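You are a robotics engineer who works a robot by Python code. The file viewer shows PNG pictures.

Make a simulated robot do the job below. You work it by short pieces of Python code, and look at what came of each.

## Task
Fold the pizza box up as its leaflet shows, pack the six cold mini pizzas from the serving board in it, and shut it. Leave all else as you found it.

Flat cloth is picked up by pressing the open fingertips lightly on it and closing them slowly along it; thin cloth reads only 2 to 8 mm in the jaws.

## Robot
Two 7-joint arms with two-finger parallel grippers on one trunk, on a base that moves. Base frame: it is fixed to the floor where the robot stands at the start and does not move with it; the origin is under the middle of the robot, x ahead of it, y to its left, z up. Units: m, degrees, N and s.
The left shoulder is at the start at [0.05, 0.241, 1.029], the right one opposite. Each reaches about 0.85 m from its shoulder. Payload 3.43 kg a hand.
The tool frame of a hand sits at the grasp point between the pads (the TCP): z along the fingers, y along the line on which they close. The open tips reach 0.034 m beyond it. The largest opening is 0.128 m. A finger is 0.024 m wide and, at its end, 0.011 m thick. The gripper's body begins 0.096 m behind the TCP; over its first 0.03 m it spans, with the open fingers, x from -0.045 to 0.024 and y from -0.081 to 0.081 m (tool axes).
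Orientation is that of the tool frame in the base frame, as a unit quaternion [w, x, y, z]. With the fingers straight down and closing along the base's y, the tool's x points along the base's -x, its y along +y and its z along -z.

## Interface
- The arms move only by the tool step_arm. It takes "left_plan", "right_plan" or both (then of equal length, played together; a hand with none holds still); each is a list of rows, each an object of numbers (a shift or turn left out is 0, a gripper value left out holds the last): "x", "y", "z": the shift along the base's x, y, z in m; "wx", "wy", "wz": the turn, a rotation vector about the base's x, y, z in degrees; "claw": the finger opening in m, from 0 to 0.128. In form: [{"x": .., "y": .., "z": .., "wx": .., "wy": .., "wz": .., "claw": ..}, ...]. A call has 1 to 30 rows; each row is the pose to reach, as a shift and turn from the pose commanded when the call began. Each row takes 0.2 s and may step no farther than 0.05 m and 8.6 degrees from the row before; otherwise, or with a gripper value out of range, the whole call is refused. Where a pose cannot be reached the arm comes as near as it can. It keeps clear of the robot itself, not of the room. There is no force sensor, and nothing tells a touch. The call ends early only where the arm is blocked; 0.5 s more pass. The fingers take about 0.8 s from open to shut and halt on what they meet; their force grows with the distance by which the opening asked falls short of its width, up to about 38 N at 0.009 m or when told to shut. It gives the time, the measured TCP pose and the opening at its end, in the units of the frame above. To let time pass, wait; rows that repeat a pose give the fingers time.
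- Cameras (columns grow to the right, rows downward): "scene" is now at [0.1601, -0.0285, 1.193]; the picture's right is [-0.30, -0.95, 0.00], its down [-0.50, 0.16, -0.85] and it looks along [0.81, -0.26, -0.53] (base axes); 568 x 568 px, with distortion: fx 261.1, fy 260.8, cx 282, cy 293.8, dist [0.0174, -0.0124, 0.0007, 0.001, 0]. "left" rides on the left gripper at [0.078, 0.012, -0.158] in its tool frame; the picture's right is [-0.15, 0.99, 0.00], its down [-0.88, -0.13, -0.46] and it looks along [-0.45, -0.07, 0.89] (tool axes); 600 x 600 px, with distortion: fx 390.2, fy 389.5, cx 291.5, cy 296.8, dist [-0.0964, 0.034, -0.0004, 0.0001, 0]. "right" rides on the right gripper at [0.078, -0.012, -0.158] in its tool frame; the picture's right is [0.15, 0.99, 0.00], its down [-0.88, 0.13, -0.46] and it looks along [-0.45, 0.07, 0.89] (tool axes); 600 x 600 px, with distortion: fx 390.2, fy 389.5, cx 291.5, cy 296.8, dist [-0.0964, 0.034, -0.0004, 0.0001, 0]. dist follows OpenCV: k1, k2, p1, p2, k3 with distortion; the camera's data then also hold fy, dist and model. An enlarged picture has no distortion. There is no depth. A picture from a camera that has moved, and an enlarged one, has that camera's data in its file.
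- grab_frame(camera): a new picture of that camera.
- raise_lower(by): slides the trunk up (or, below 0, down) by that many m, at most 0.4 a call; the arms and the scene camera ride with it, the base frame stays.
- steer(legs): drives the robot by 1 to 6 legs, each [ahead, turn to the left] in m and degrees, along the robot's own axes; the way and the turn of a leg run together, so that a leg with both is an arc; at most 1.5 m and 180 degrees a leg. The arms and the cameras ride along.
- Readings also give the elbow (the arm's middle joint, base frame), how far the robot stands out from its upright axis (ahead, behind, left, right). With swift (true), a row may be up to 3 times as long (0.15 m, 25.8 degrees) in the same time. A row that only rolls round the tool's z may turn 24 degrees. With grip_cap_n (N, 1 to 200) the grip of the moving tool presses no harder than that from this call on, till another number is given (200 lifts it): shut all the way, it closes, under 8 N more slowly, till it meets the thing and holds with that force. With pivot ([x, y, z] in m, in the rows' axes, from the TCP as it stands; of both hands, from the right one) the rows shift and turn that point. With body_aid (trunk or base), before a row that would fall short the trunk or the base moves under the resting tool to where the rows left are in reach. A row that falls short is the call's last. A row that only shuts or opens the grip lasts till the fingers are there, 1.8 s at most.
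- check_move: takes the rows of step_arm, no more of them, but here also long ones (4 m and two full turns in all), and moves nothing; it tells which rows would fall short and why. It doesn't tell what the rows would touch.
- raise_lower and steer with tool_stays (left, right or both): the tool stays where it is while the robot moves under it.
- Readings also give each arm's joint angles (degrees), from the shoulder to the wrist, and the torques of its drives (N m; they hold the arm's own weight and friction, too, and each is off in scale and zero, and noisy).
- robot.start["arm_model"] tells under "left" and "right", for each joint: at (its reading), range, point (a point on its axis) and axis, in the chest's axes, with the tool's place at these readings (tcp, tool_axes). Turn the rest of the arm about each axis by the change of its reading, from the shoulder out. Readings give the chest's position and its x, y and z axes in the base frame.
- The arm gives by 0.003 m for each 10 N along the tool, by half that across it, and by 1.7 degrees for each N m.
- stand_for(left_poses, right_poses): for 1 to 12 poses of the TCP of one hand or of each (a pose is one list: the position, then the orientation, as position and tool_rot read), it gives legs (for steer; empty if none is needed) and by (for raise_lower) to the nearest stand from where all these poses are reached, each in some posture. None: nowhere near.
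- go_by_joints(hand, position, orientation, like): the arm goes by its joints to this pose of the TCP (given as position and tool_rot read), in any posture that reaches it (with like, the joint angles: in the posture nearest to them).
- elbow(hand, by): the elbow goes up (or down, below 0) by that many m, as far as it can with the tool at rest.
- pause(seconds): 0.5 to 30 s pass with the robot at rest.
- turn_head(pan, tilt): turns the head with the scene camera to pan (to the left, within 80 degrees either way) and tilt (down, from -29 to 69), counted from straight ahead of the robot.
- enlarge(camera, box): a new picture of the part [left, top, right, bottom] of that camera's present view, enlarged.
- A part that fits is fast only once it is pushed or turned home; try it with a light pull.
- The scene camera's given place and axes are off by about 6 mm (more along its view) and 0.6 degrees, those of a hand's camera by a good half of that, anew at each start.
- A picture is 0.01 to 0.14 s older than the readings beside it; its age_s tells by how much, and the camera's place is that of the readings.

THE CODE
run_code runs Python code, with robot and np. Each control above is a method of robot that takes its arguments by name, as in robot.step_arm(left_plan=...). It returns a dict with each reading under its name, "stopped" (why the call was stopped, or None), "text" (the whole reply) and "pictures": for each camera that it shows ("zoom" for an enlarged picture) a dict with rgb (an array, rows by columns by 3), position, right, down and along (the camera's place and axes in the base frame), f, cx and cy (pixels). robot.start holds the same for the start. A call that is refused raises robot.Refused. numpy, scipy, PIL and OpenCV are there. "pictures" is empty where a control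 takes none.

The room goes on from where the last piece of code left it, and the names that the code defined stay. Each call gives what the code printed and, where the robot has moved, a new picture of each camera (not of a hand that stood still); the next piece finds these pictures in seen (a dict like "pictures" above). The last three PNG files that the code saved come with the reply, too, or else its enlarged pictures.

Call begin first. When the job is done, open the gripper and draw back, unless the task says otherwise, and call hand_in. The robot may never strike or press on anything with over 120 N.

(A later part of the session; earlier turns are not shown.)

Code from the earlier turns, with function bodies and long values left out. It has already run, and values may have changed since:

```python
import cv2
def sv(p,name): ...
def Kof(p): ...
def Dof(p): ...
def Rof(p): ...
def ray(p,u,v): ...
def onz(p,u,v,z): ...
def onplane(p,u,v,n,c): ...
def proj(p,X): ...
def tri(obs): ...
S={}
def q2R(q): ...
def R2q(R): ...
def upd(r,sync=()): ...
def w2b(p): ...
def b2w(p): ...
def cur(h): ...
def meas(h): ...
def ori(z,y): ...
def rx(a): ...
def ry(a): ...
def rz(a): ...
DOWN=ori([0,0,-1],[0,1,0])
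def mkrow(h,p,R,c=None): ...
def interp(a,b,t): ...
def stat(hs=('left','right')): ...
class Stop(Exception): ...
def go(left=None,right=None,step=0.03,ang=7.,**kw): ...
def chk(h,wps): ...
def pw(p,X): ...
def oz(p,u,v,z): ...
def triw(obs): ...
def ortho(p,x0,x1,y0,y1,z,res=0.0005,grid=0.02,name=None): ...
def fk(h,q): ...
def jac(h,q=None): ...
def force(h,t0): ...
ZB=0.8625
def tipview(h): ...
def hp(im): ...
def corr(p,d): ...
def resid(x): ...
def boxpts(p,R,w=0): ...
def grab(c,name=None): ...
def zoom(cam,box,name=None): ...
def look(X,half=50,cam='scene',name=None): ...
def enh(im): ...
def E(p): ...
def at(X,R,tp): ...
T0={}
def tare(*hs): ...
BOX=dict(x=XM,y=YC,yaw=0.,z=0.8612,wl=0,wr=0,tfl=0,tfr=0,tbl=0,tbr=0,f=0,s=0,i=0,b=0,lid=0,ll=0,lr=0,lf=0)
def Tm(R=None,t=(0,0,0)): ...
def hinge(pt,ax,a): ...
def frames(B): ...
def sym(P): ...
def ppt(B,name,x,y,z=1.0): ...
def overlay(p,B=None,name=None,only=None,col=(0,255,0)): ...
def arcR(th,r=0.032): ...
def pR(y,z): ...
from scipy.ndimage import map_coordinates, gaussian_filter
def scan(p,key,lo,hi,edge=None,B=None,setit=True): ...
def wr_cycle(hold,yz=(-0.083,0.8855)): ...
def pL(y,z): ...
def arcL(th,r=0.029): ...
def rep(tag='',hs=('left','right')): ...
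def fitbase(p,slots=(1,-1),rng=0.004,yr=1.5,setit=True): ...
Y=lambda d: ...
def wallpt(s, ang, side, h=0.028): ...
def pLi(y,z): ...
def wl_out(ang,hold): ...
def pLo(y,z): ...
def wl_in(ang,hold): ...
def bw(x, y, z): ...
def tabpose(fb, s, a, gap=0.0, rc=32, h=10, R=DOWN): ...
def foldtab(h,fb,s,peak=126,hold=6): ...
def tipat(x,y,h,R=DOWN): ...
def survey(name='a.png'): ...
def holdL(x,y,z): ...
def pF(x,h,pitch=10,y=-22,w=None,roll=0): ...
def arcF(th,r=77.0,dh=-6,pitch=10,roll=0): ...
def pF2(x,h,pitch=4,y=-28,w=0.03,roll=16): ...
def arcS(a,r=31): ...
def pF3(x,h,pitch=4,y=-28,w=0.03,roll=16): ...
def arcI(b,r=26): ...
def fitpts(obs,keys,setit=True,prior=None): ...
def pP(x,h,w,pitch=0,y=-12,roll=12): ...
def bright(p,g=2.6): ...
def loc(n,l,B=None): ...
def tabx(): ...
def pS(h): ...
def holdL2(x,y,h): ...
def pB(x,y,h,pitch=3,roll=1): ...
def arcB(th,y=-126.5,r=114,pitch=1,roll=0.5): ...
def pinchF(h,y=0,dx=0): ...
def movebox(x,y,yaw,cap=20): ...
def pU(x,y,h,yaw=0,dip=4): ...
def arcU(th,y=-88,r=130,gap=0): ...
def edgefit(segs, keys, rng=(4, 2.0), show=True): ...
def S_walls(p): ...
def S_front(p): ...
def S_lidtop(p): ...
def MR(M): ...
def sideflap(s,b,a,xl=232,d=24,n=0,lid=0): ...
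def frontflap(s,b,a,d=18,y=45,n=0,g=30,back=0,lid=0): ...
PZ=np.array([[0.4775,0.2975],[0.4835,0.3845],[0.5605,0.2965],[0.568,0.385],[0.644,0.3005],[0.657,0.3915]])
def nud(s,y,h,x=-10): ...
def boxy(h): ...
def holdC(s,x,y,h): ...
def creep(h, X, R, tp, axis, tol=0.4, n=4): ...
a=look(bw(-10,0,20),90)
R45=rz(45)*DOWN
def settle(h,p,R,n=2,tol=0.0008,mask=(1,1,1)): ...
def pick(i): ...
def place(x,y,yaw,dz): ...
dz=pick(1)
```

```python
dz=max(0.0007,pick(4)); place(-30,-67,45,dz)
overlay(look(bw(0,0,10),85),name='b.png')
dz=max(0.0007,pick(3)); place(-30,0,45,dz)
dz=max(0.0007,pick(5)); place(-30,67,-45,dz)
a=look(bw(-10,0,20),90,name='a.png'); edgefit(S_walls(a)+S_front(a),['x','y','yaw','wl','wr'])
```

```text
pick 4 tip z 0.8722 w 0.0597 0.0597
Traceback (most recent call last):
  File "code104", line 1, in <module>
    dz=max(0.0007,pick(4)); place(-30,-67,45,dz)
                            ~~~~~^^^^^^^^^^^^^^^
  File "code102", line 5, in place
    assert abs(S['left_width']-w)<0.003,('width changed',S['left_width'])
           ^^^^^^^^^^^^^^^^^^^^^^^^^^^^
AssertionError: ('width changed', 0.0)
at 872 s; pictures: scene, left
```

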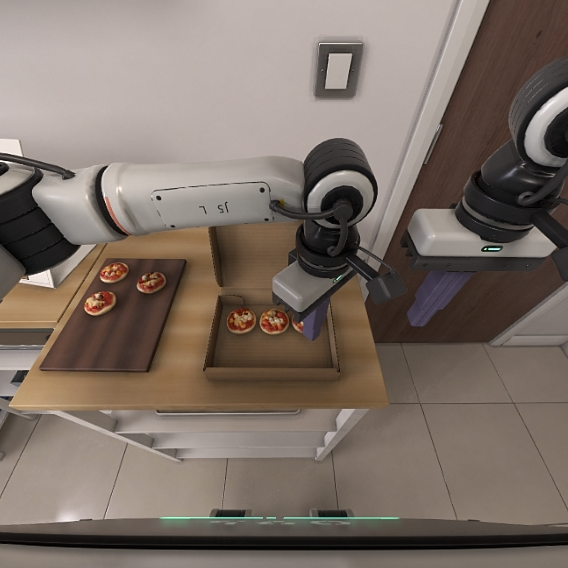

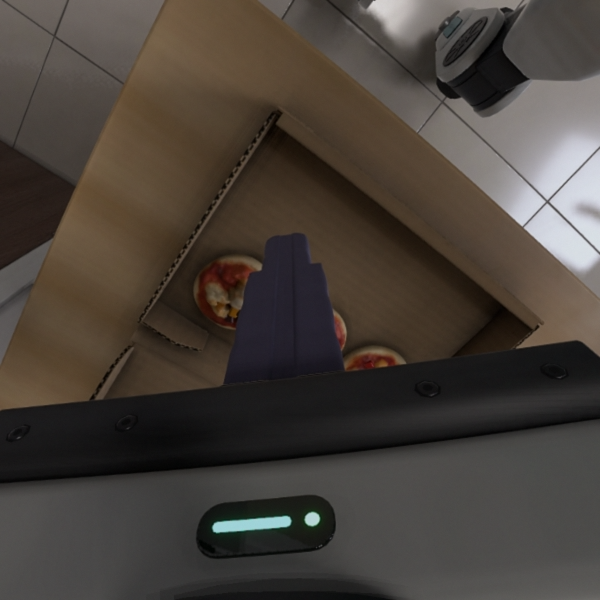

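```python
go(left=([0.46,0.22,1.0],R45,0.11),grip_cap_n=200)
go(left=([0.60,0.34,1.02],DOWN)); upd(robot.pause(seconds=0.5)); lv=grab('left')
ortho(lv,0.52,0.72,0.23,0.45,0.877,res=0.0003,grid=0.01,name='b.png')
look([0.62,0.33,0.88],130,'left','a.png');
```

```text
at 877 s; pictures: scene, left, b.png, a.png
```

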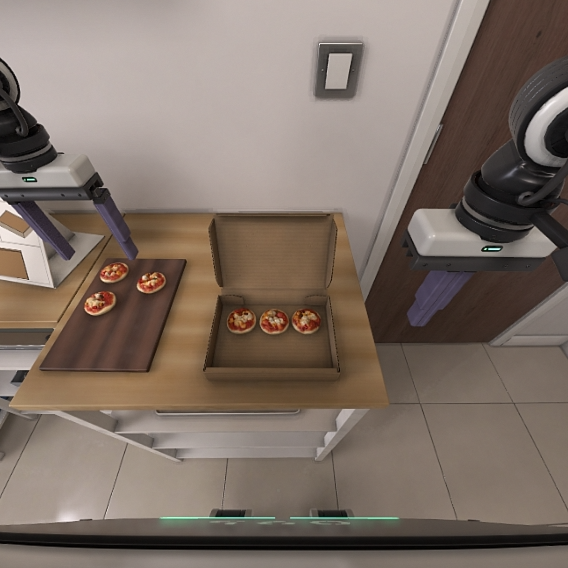

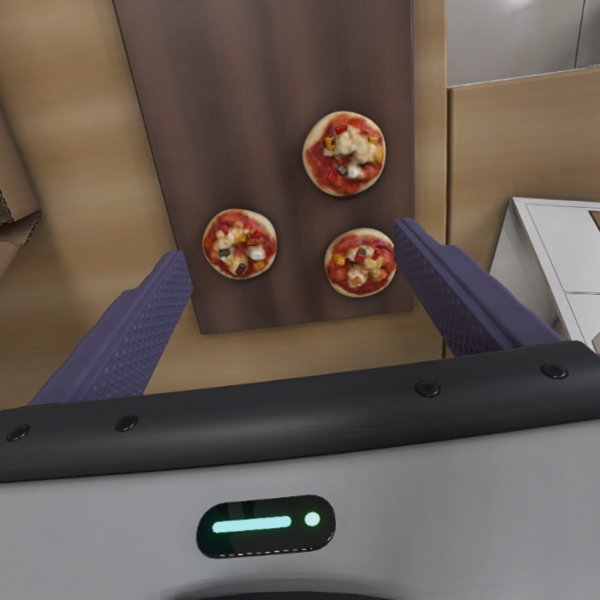

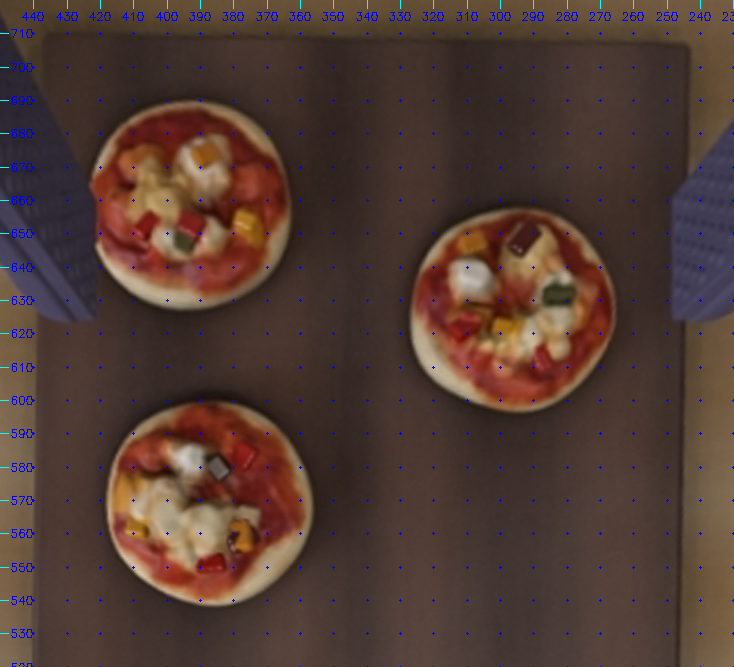

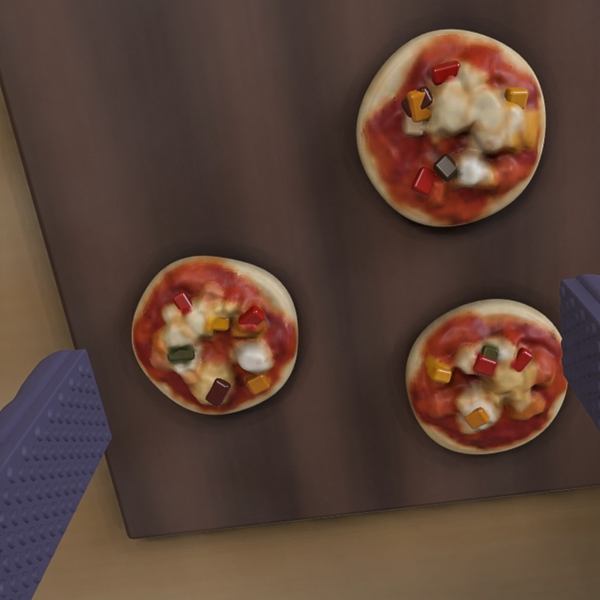

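```python
PZ[4]=[0.6275,0.2960]; PZ[3]=[0.5690,0.3870]; PZ[5]=[0.6585,0.3930]
def pick(i):
    x,y=PZ[i]
    go(left=([x,y,0.965],R45,0.082)); go(left=([x,y,0.922],R45),step=0.015)
    off=settle('left',[x,y,0.916],R45,n=2); tare('left')
    go(left=(np.array([x,y,0.9050])+off,R45),step=0.004)
    for k in range(2):
        e=meas('left')[0]-[x,y,0.9050]
        if e[2]>0.0005: go(left=(cur('left')[0]-[0,0,min(e[2],0.0012)],R45))
    zt=meas('left')[0][2]-0.034; rep(('down',np.round((meas('left')[0]-[x,y,0.905])*1000,1)),['left'])
    go(left=(None,None,0.0),grip_cap_n=12); upd(robot.pause(seconds=0.5)); w=S['left_width']
    go(left=(cur('left')[0]+[0,0,0.012],R45),step=0.003); upd(robot.pause(seconds=1.0))
    print('pick',i,'tip z',round(zt,4),'w',w,S['left_width']); return max(0.0003,zt-0.871)
dz=pick(4)
look([*PZ[4],0.89],24,name='a.png');
```

```text
('down', array([2. , 1.1, 2.1])) | l e[1.1 1.8 4.7] w[ 0.2 -0.2 -0.1] F[-1.8  0.8  7.7]
pick 4 tip z 0.8731 w 0.0589 0.0589
at 888 s; pictures: scene, left, a.png
```

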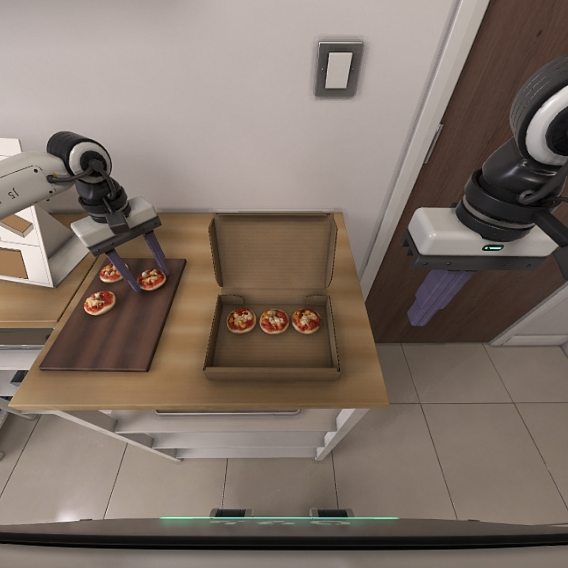

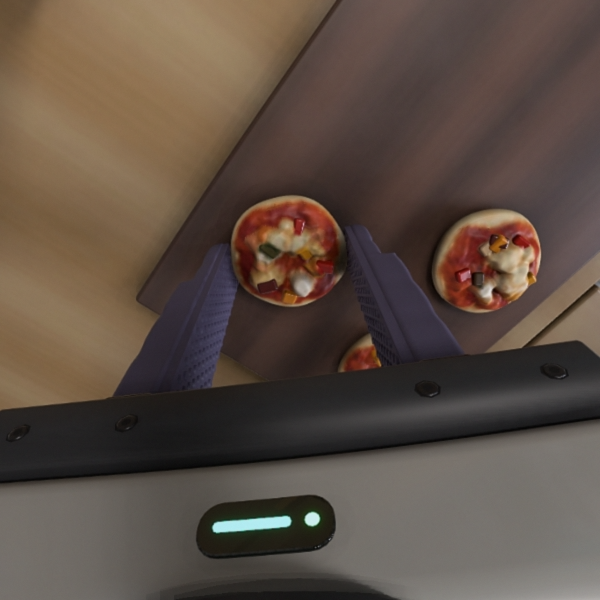

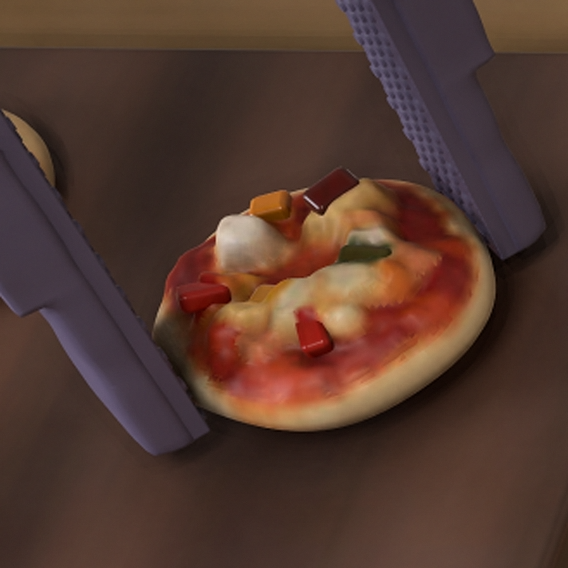

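```python
def handview(): return zoom('left',[205,170,375,340])['rgb'][::2,::2]
v=[handview()]; go(left=([*PZ[4],0.922],R45),step=0.003); upd(robot.pause(seconds=3)); v.append(handview())
go(left=([0.60,0.293,0.922],R45),step=0.004); go(left=([0.48,0.285,0.922],R45),step=0.012); v.append(handview()); print(S['left_width'])
sv(np.hstack(v),'a.png'); stat(['left'])
```

```text
0.0589
left p [0.4808 0.2861 0.9206] err mm [ 0.8  1.1 -1.4] rot err [ 0.1 -0.   0.2] z [ 0.  0. -1.] y [-0.71  0.7   0.  ] w 0.0589 q [75.5, 63.6, -80.8, 116.6, -97.5, 89.4, -82.4]
at 896 s; pictures: scene, left, a.png
```

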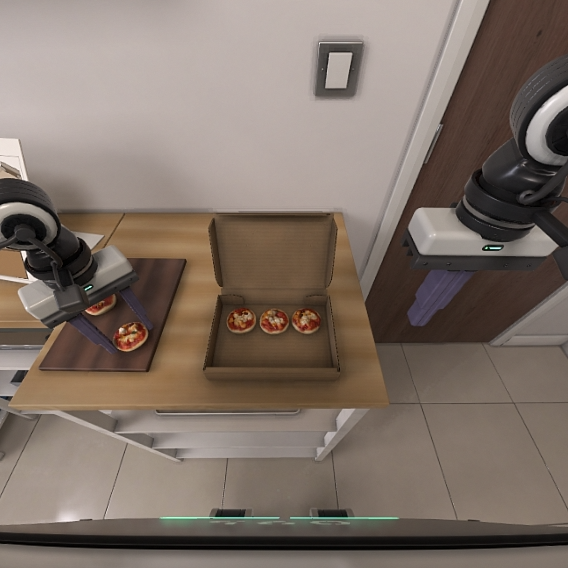

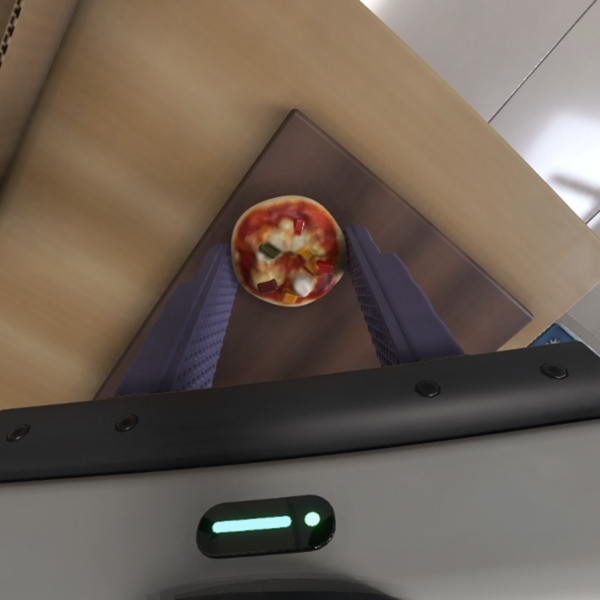

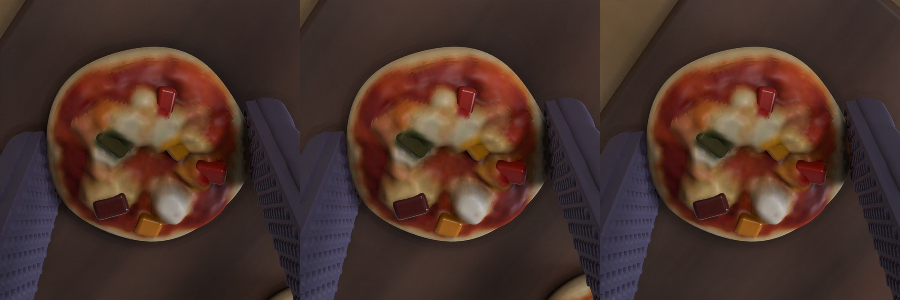

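```python
def inhand(u,v):
    lv=grab('left'); p,R=meas('left'); X=oz(lv,u,v,p[2]-0.034+0.005); return R.inv().apply(X-p)[:2]
o=inhand(288.5,250.5); print(o, inhand(290,259))
def place(x,y,yaw,dz,o=(0,0)):
    R=rz(yaw+BOX['yaw'])*DOWN; X=bw(x,y,0)-R.apply([o[0],o[1],0]); w=S['left_width']; zc=0.952
    c=cur('left')[0]
    go(left=([c[0],c[1],zc],R45),step=0.006)
    go(left=[([0.475,c[1]-0.02,zc],R45)],step=0.005)
    go(left=[([X[0],0.17,zc],rz((45+yaw)/2)*DOWN),([X[0],X[1],zc],R)],step=0.012,ang=4)
    assert abs(S['left_width']-w)<0.003,('width changed',S['left_width'])
    off=settle('left',[X[0],X[1],0.942],R,n=1)
    go(left=(np.array([X[0],X[1],0.906])+off,R),step=0.007); tare('left')
    zt=ZB+0.034+dz+0.0002
    go(left=(np.array([X[0],X[1],zt])+off,R),step=0.003); e=meas('left')[0][2]-zt
    if e>0.001 and force('left',T0['left'])[2]<2: go(left=(cur('left')[0]-[0,0,min(e,0.0015)],R))
    rep(('place',np.round(boxy('left'),1)),['left'])
    go(left=(None,None,round(w+0.008,4)),grip_cap_n=200)
    go(left=(cur('left')[0]+[0,0,0.02],R),step=0.007); go(left=([X[0],X[1],0.968],R),step=0.018)
    go(left=([0.46,0.22,0.99],R45))
place(-30,-67,45,0.0003,o)
overlay(look(bw(0,0,10),85),name='a.png');
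```

```text
[0.0059 0.0001] [0.0011 0.0002]
('place', array([-26.4, -63.4,   2. ])) | l e[-0.2  0.6 -0.7] w[-0.2 -0.4  0. ] F[-0.6 -0.4  0.5]
at 914 s; pictures: scene, left, a.png
```

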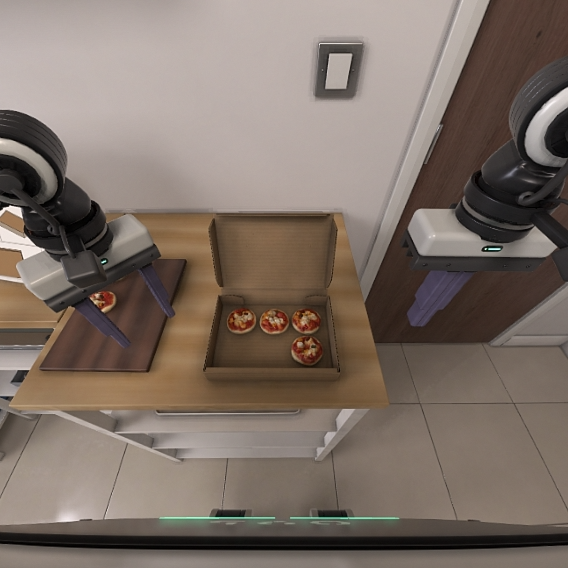

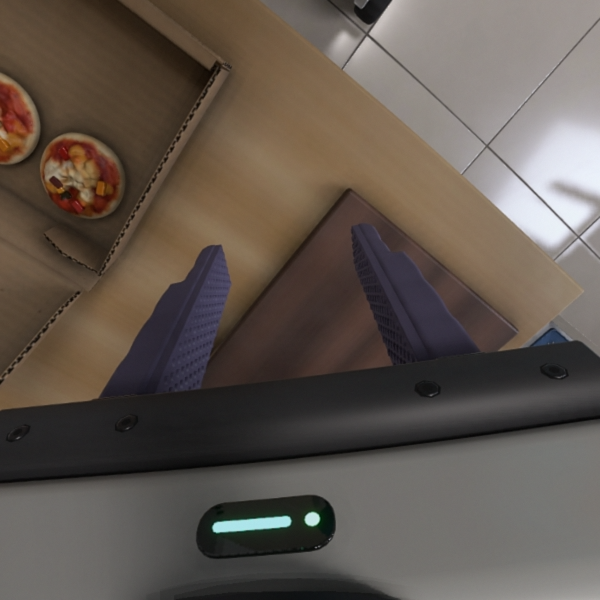

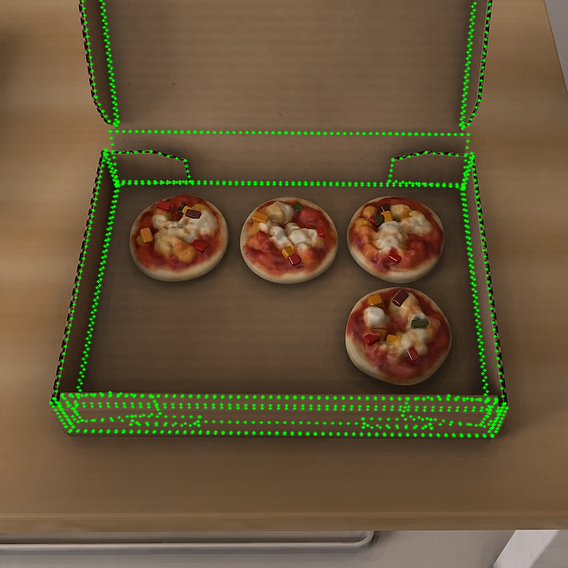

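```python
def findpz(p,c,z=0.876):
    res=0.0004; im=ortho(p,c[0]-0.042,c[0]+0.042,c[1]-0.042,c[1]+0.042,z,res=res,grid=0).astype(float)
    r=gaussian_filter(im[...,0],1.5); th=(np.percentile(r,15)+np.percentile(r,75))/2
    m=(r>th).astype('u1'); m=cv2.morphologyEx(m,cv2.MORPH_CLOSE,np.ones((9,9),'u1'))
    cs,_=cv2.findContours(m,cv2.RETR_EXTERNAL,cv2.CHAIN_APPROX_NONE); k=cv2.convexHull(max(cs,key=cv2.contourArea)); M=cv2.moments(k)
    return np.array([c[0]+0.042-M['m01']/M['m00']*res,c[1]+0.042-M['m10']/M['m00']*res]),2*np.sqrt(M['m00']/np.pi)*res
def aim(i):
    x,y=PZ[i]; go(left=([x+0.02,y+0.02,0.975],R45,0.10)); upd(robot.pause(seconds=0.5))
    lv=grab('left'); c,d=findpz(lv,PZ[i]); print('was',PZ[i],'now',c,'dia',round(d,4))
    if 0.056<d<0.066 and np.linalg.norm(c-PZ[i])<0.008: PZ[i]=c
aim(3); dz=pick(3); go(left=([*PZ[3],0.922],R45),step=0.003); upd(robot.pause(seconds=1)); zoom('left',[205,170,375,340],'a.png');
```

```text
was [0.569 0.387] now [0.5677 0.389 ] dia 0.0615
('down', array([-0.4,  0.3,  0.9])) | l e[0.1 1.5 2.3] w[ 0.3 -0.2 -0. ] F[ 2.  -0.6  4.2]
pick 3 tip z 0.8719 w 0.06 0.06
at 927 s; pictures: scene, left, a.png
```

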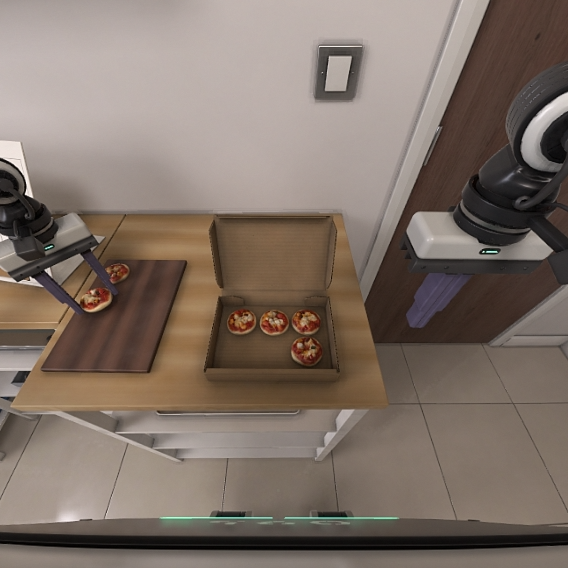

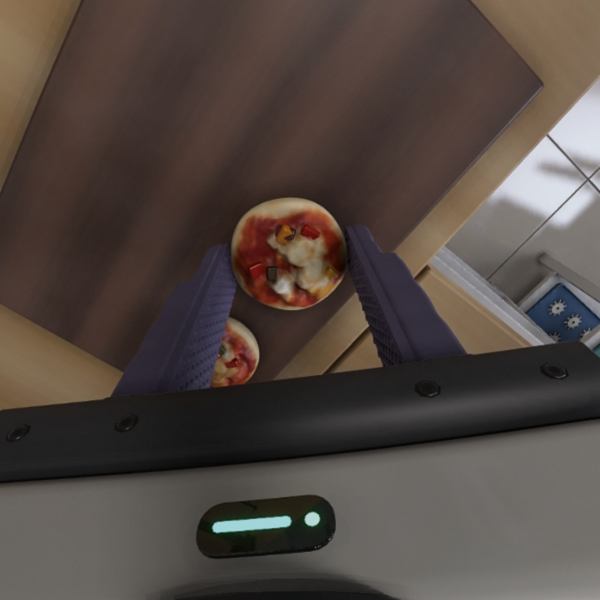

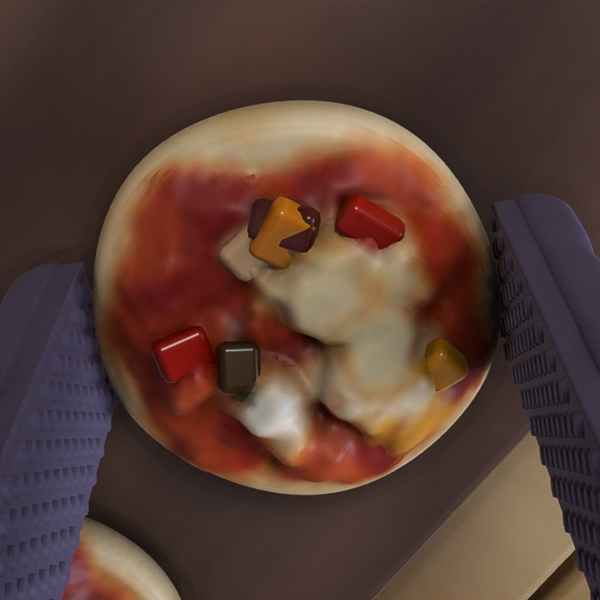

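```python
o=inhand(289.4,254.2); print(o)
go(left=([0.555,0.375,0.922],R45),step=0.004); go(left=([0.48,0.29,0.922],R45),step=0.012); print(S['left_width'])
place(-30,0,45,0.0003,o); overlay(look(bw(0,0,10),85),name='b.png')
aim(5); dz=pick(5); go(left=([*PZ[5],0.922],R45),step=0.003); upd(robot.pause(seconds=1)); zoom('left',[205,170,375,340],'a.png');
```

```text
[0.0018 0.0003]
0.06
('place', array([-29.3,  -0.6,   2.8])) | l e[-0.5  0.3  2.6] w[-0.1  0.  -0.2] F[-0.2  1.3  2.5]
was [0.6585 0.393 ] now [0.6578 0.3936] dia 0.0617
('down', array([-0.4,  0.9,  2. ])) | l e[0.9 2.  3.9] w[ 0.2 -0.2 -0.3] F[-2.   0.3  6.7]
pick 5 tip z 0.873 w 0.0601 0.0601
at 962 s; pictures: scene, left, b.png, a.png
```

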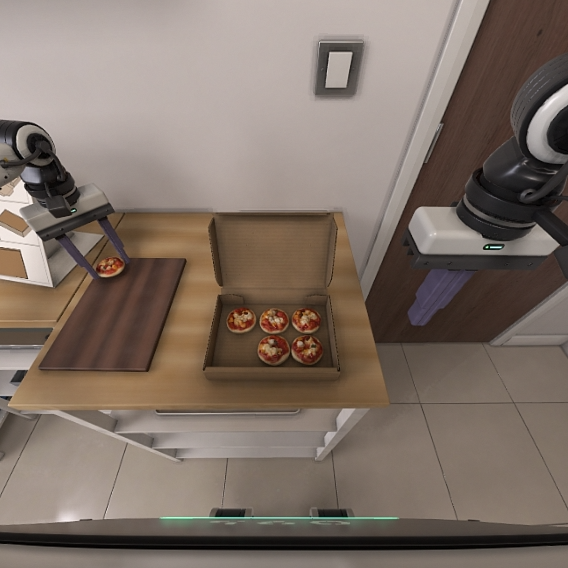

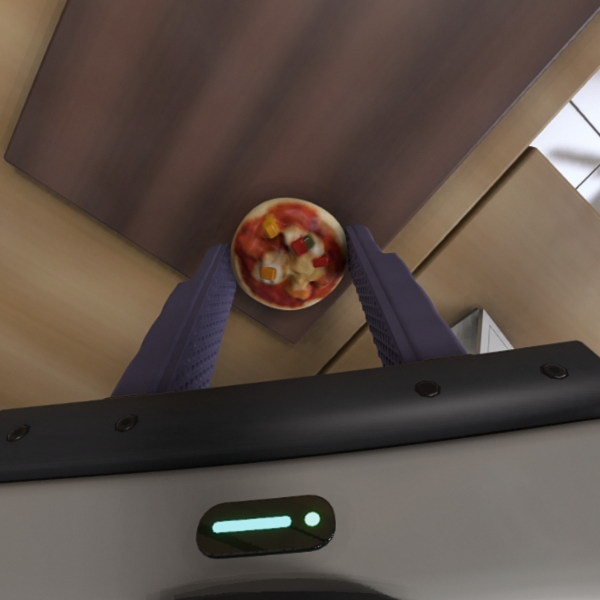

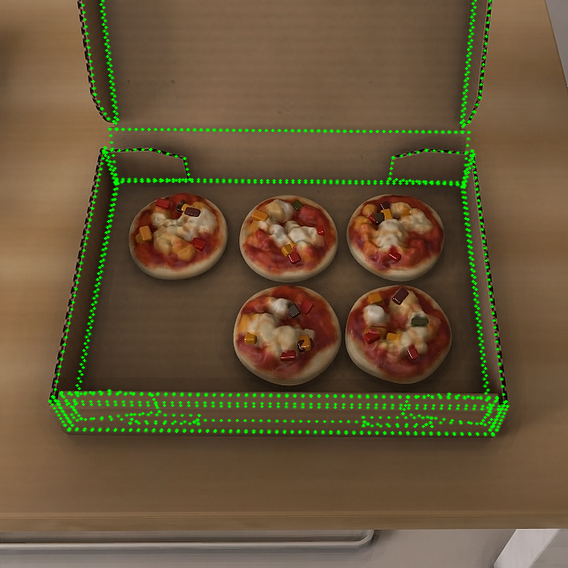

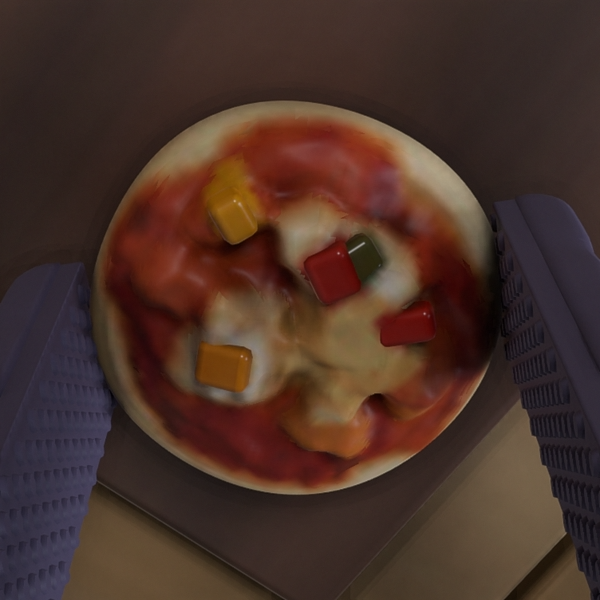

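```python
o=inhand(289.2,254.2); print(o)
go(left=([0.64,0.382,0.922],R45),step=0.004); go(left=([0.48,0.29,0.922],R45),step=0.012); print(S['left_width'])
place(-30,67,45,0.0003,o)
a=look(bw(-10,0,20),90,name='a.png'); edgefit(S_walls(a)+S_front(a),['x','y','yaw','wl','wr'])
ortho(a,0.39,0.60,-0.12,0.15,0.869,res=0.0004,name='b.png');
```

```text
[ 0.0043 -0.    ]
0.0594
('place', array([-27.8,  69.5,   4.1])) | l e[0.  0.8 2.9] w[ 0.   0.  -0.1] F[-0.2  0.1  4.8]
{'x': 0.4902, 'y': 0.0169, 'yaw': -0.6, 'wl': 87.8, 'wr': 88.0} n 17 med/max mm 0.04 0.1
at 981 s; pictures: scene, left, a.png, b.png
```

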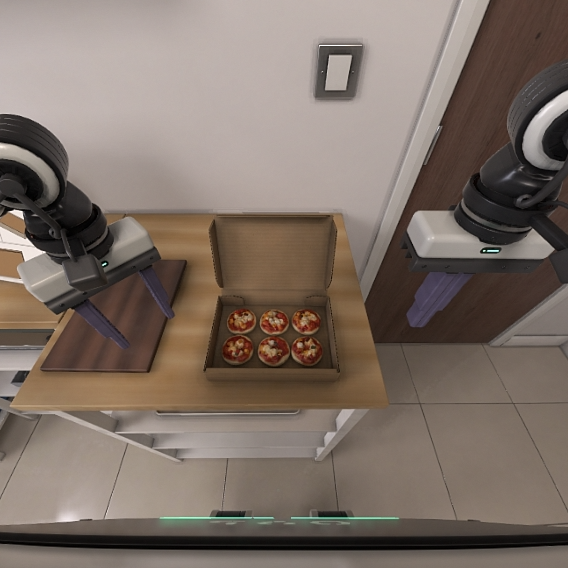

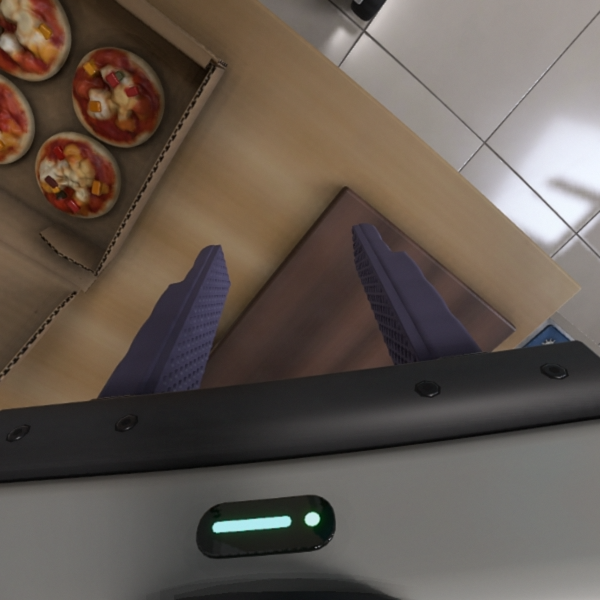

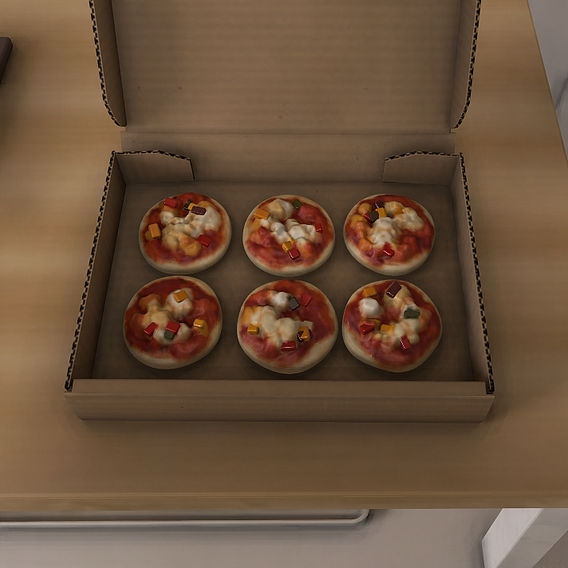

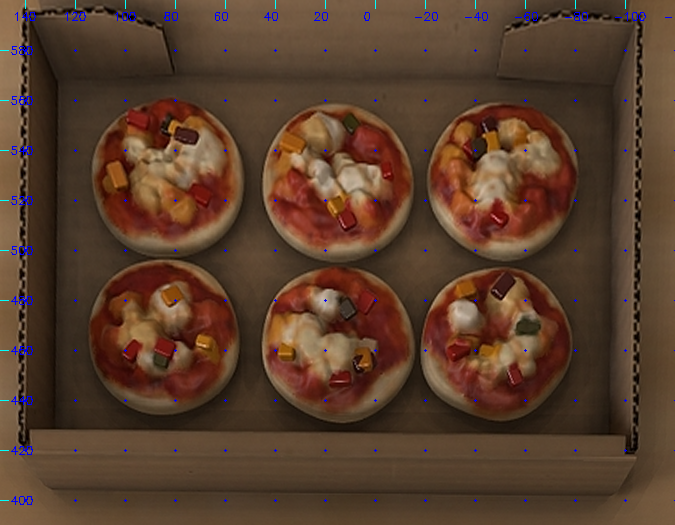

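```python
BOX.update(b=68.4,lid=0)
def pinchF2(h,y=34,roll=35,up=0):
    R=rz(BOX['yaw'])*rx(-roll)*rz(90)*DOWN; return (at(bw(-80,y,h+up),R,[0,0,0.034]),R)
RT=rz(BOX['yaw'])*rx(15)*DOWN
def pT(x,h,y=-25): return (at(bw(x,y,h),RT,[0.012,-0.009,0.034]),RT)   # front lower corner of the fingers
def arcT(phi,r=135,gap=0):
    t=np.radians(phi); return pT(83.75-r*np.sin(t)+(1+gap)*np.cos(t),38.7+r*np.cos(t)+(1+gap)*np.sin(t))
print(chk('right',[pT(170,215,-170),pT(170,215),pT(170,165),pT(85,172)]+[arcT(a) for a in (20,45,70,90)]))
go(left=pinchF2(22,up=60)+(0.022,),ang=8); go(left=pinchF2(22,up=26),step=0.012); overlay(grab('left'),name='a.png',only=['f','s','i'])
go(left=pinchF2(22),step=0.006); tare('left'); go(left=(None,None,0.0),grip_cap_n=30); rep(S['left_width'],['left'])
go(right=[pT(100,215,-200),pT(172,215,-170),pT(172,215)]); go(right=pT(170,165),step=0.012); tare('right'); stat()
```

```text
every row is in reach
0.0088 | l e[0.7 1.6 0.4] w[0.1 0.2 0. ] F[ 0.2 -1.2 -1.2]
left p [0.4115 0.0731 0.9115] err mm [0.7 1.9 0.4] rot err [ 0.1  0.  -0. ] z [-0.01 -0.57 -0.82] y [-1.    0.01  0.  ] w 0.0088 q [56.5, 54.8, -73.3, 128.8, -98.7, 60.2, -23.1]
right p [ 0.6722 -0.0114  1.0636] err mm [ 0.2 -1.3  2.2] rot err [ 0.4 -0.1 -0.1] z [ 0.    0.27 -0.96] y [0.01 0.96 0.27] w 0.0 q [103.0, 6.4, -98.5, 47.9, -64.2, 83.3, -138.7]
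at 991 s; pictures: scene, right, left, a.png
```

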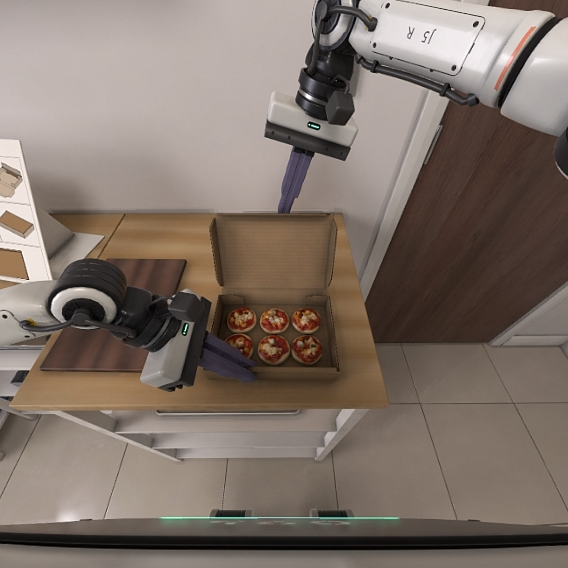

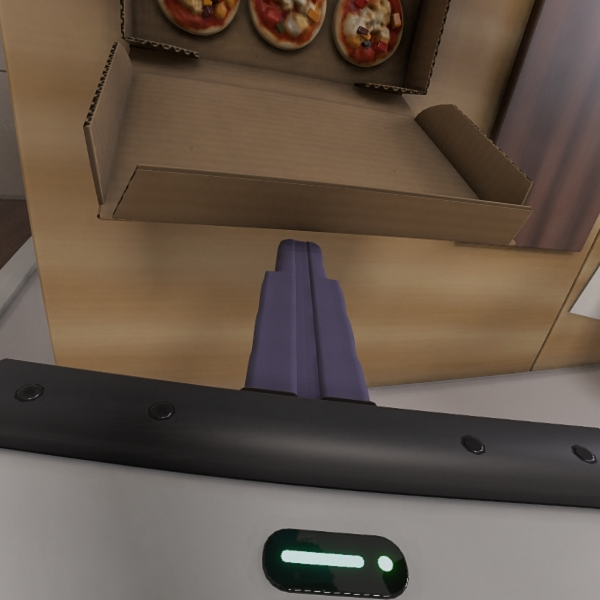

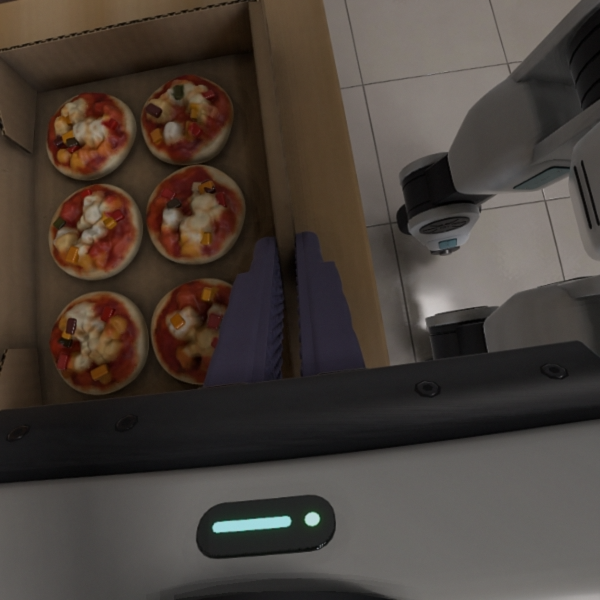

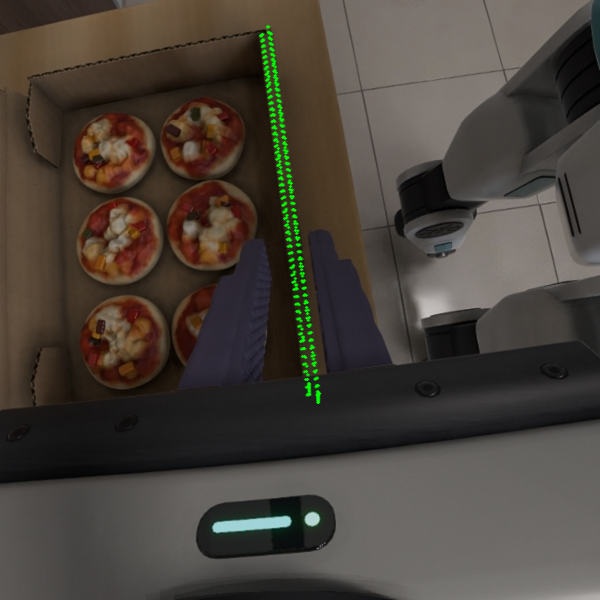

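```python
go(left=(None,None,0.02),grip_cap_n=200); go(left=pinchF2(22,up=32),step=0.008)
go(left=pinchF2(25,y=70,roll=50,up=30),ang=5); go(left=pinchF2(25,y=70,roll=50),step=0.005); tare('left')
go(left=(None,None,0.0),grip_cap_n=30); rep(S['left_width'],['left'])
go(right=[pT(155,166),pT(120,170),pT(95,172)],step=0.008); rep()
for ph in (0,10,20,30):
    go(right=arcT(ph),step=0.006); rep(ph)
BOX.update(b=90,lid=30)
a=look(bw(30,0,60),110); overlay(a,name='a.png'); overlay(grab('left'),name='b.png');
```

```text
0.0084 | l e[2.  0.9 0.3] w[ 0.1 -0.3 -0. ] F[-0.4  0.6  0.4]
 | l e[1.8 0.9 0.3] w[ 0.1 -0.3 -0. ] F[-1.   0.9  1. ] | r e[ 2.3 -0.8  1.1] w[ 0.6 -0.1 -0.1] F[-1.3 -2.   1.5]
0 | l e[1.8 0.9 0.3] w[ 0.1 -0.3 -0. ] F[-1.3  1.1  1. ] | r e[ 2.  -1.   1.1] w[0.4 0.  0. ] F[-1.9 -2.9  1.2]
10 | l e[1.8 0.9 0.3] w[ 0.1 -0.3 -0. ] F[-1.2  1.1  1.2] | r e[ 1.1 -0.6  0.5] w[ 0.4 -0.1  0.1] F[-1.4 -2.8  1.7]
20 | l e[1.8 0.9 0.3] w[ 0.1 -0.3 -0. ] F[-1.3  1.4  1. ] | r e[ 0.9 -1.5  1.4] w[ 0.5 -0.2 -0.1] F[-1.1 -3.5  3.3]
30 | l e[1.7 0.9 0.3] w[ 0.1 -0.2 -0.2] F[-1.8  0.7  0.8] | r e[ 2.3 -1.6  2.2] w[ 0.5 -0.2 -0.1] F[ 0.2 -4.2  4.1]
at 1004 s; pictures: scene, right, left, a.png, b.png
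```

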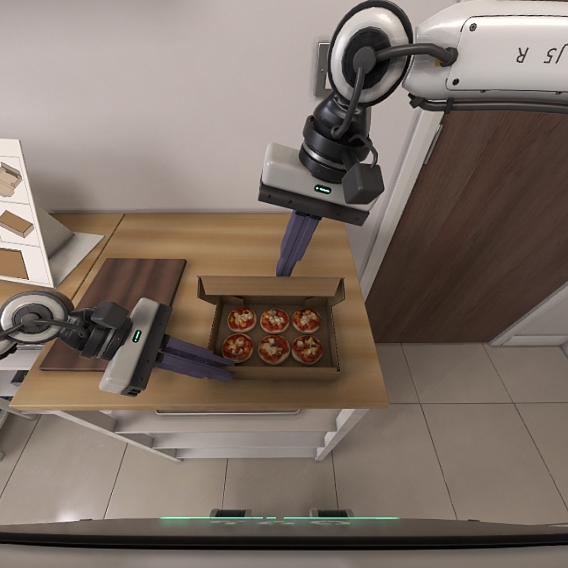

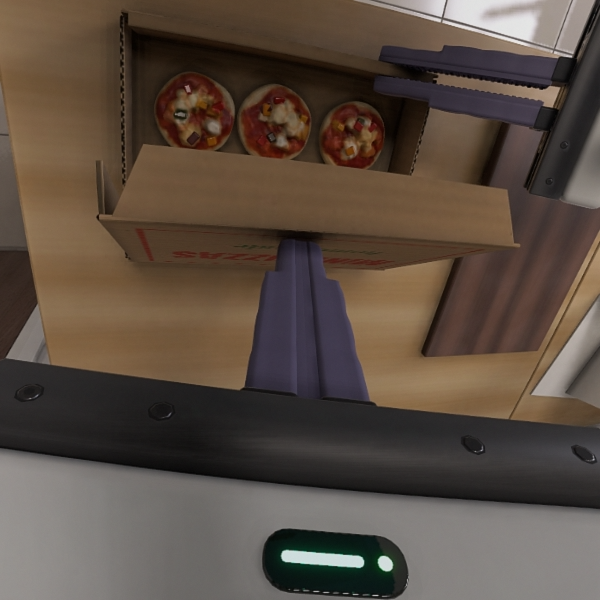

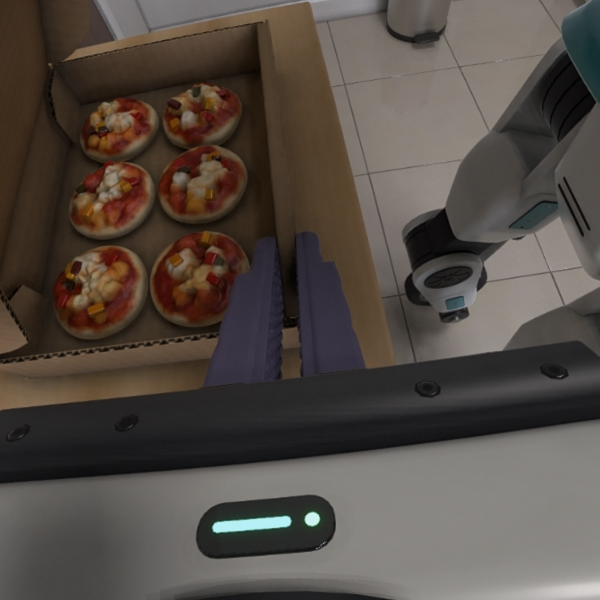

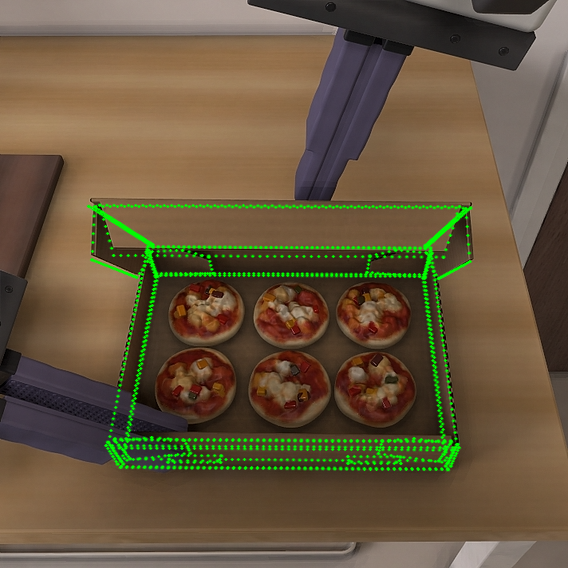

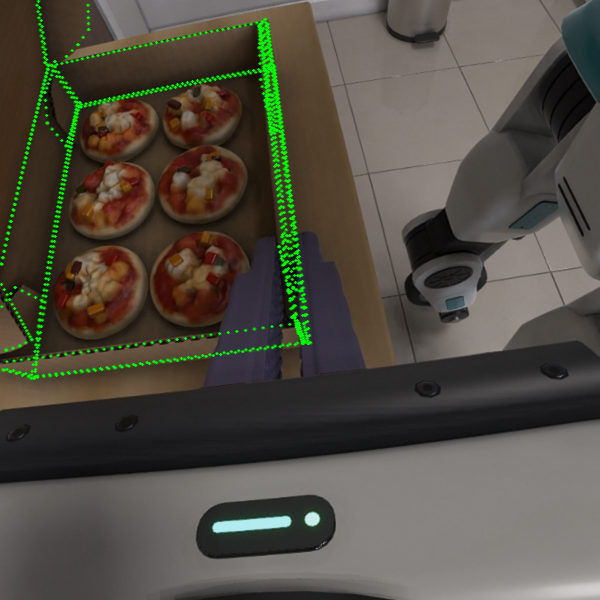

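```python
rows=[]
for ph in (40,47,54):
    go(right=arcT(ph),step=0.005); rep(ph)
    rows.append(np.hstack([bright(look(bw(55,113,42),18),1.9),bright(look(bw(55,-113,42),18),1.9)])[::2,::2])
sv(np.hstack([np.vstack(rows[:2]),np.vstack([rows[2],rows[2]*0])]),'a.png')
sv(bright(look(bw(55,113,40),70,'left'),2.2),'b.png')
sv(bright(look(bw(55,-113,40),50,'left'),2.6),'c.png')
```

```text
40 | l e[1.8 0.8 0.3] w[ 0.1 -0.2 -0.2] F[-1.6  0.5  1.2] | r e[ 2.9 -1.2  2. ] w[ 0.6 -0.1 -0.1] F[-1.5 -6.5  8. ]
47 | l e[1.8 0.8 0.3] w[ 0.1 -0.2 -0.2] F[-0.9 -0.7 -0.4] | r e[ 1.4 -2.1  1.5] w[ 0.5 -0.   0. ] F[-1.1 -5.5  7.2]
54 | l e[1.7 0.8 0.3] w[ 0.1 -0.2 -0.2] F[-0.9 -0.4 -0.1] | r e[ 1.6 -2.1  1.4] w[ 0.5 -0.   0. ] F[-1.7 -5.   8.1]
at 1008 s; pictures: scene, right, a.png, b.png, c.png
```

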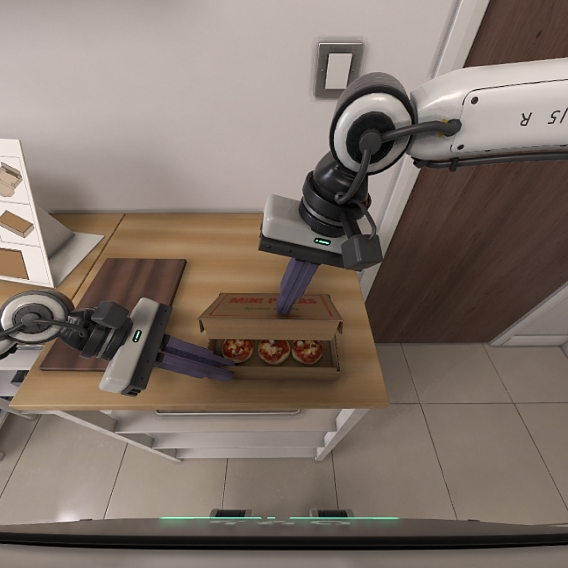

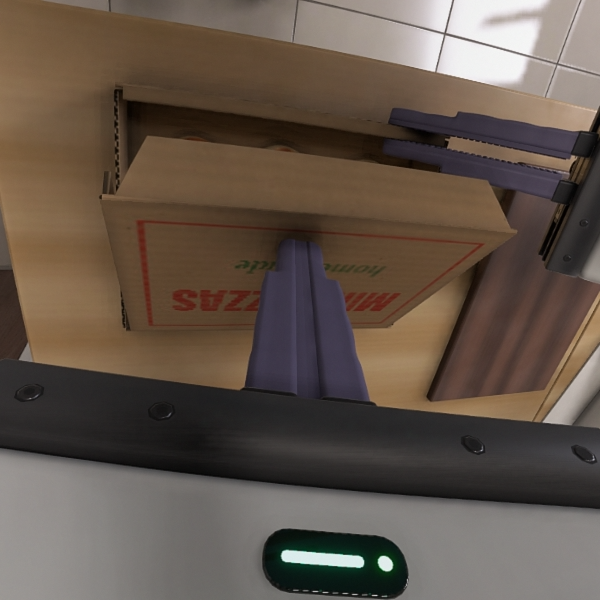

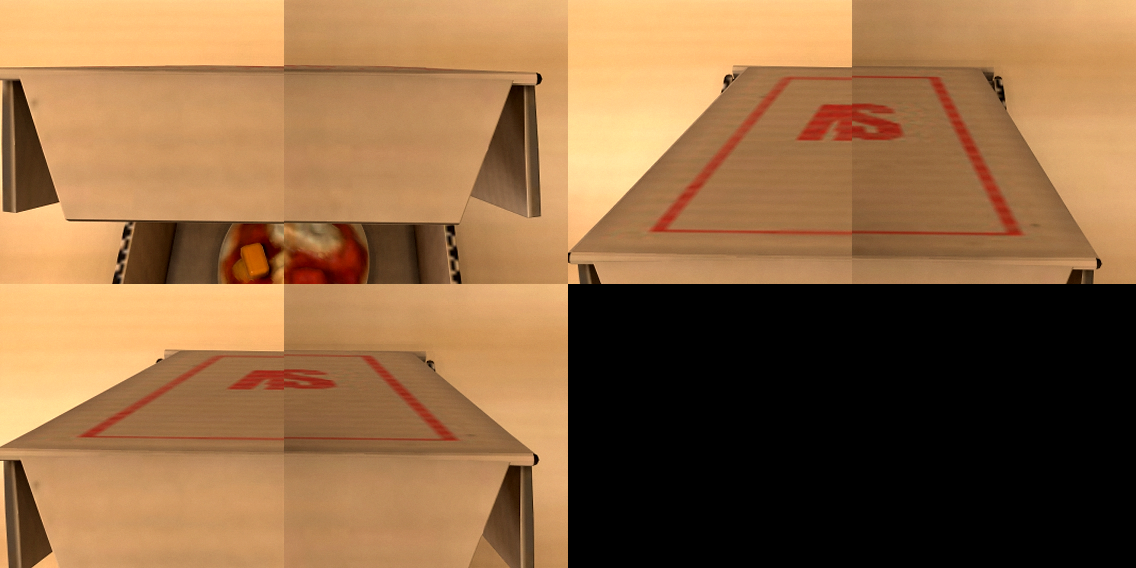

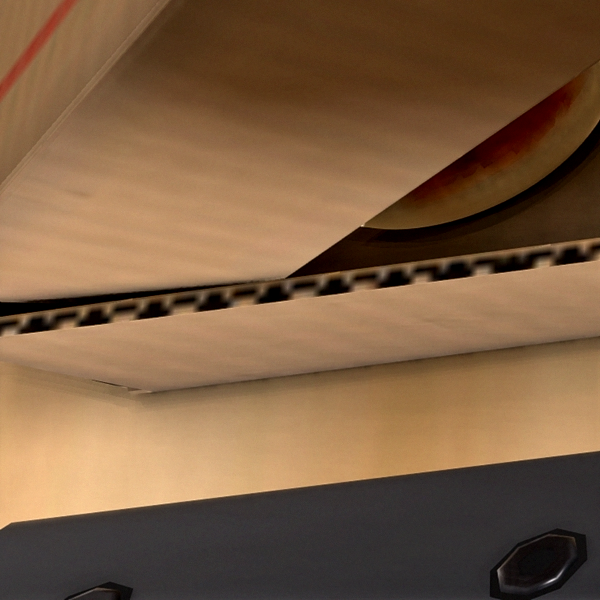

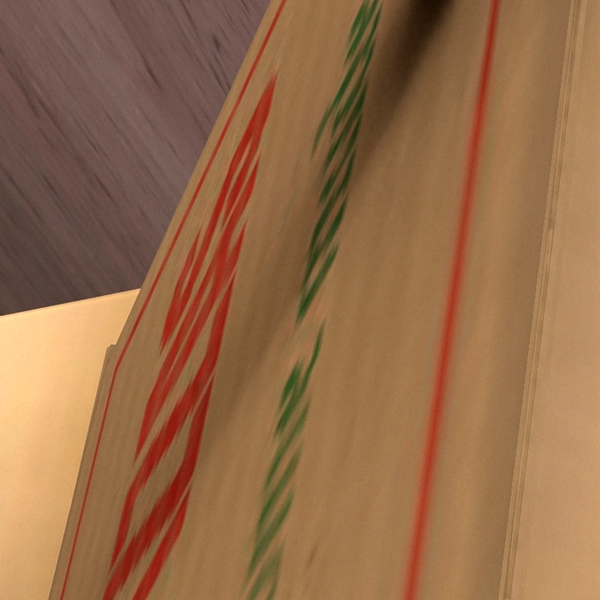

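```python
tare('right')
for ph in (58,62,66):
    go(right=arcT(ph),step=0.004); rep(ph)
BOX.update(b=90,lid=66)
sv(bright(look(bw(25,113,40),90,'left'),2.2),'b.png')
sv(bright(look(bw(0,-113,40),110,'right'),2.0),'c.png')
sv(np.hstack([bright(look(bw(-40,113,42),30),1.9),bright(look(bw(-40,-113,42),30),1.9)]),'a.png')
```

```text
58 | l e[1.7 0.8 0.3] w[ 0.1 -0.2 -0.2] F[-0.6 -1.  -0.1] | r e[ 1.5 -1.4  1.4] w[ 0.4  0.1 -0.1] F[ 2.   0.  -0.5]
62 | l e[1.7 0.8 0.3] w[ 0.1 -0.2 -0.2] F[-1.4 -0.   0.6] | r e[ 2.5 -1.4  1.7] w[ 0.5  0.  -0.2] F[ 0.3 -2.1  1.4]
66 | l e[1.7 0.8 0.3] w[ 0.1 -0.2 -0.2] F[-0.3 -2.  -0.9] | r e[ 2.  -1.9  1.4] w[ 0.4 -0.1 -0.1] F[ 2.  -1.1 -0.2]
at 1010 s; pictures: scene, right, b.png, c.png, a.png
```

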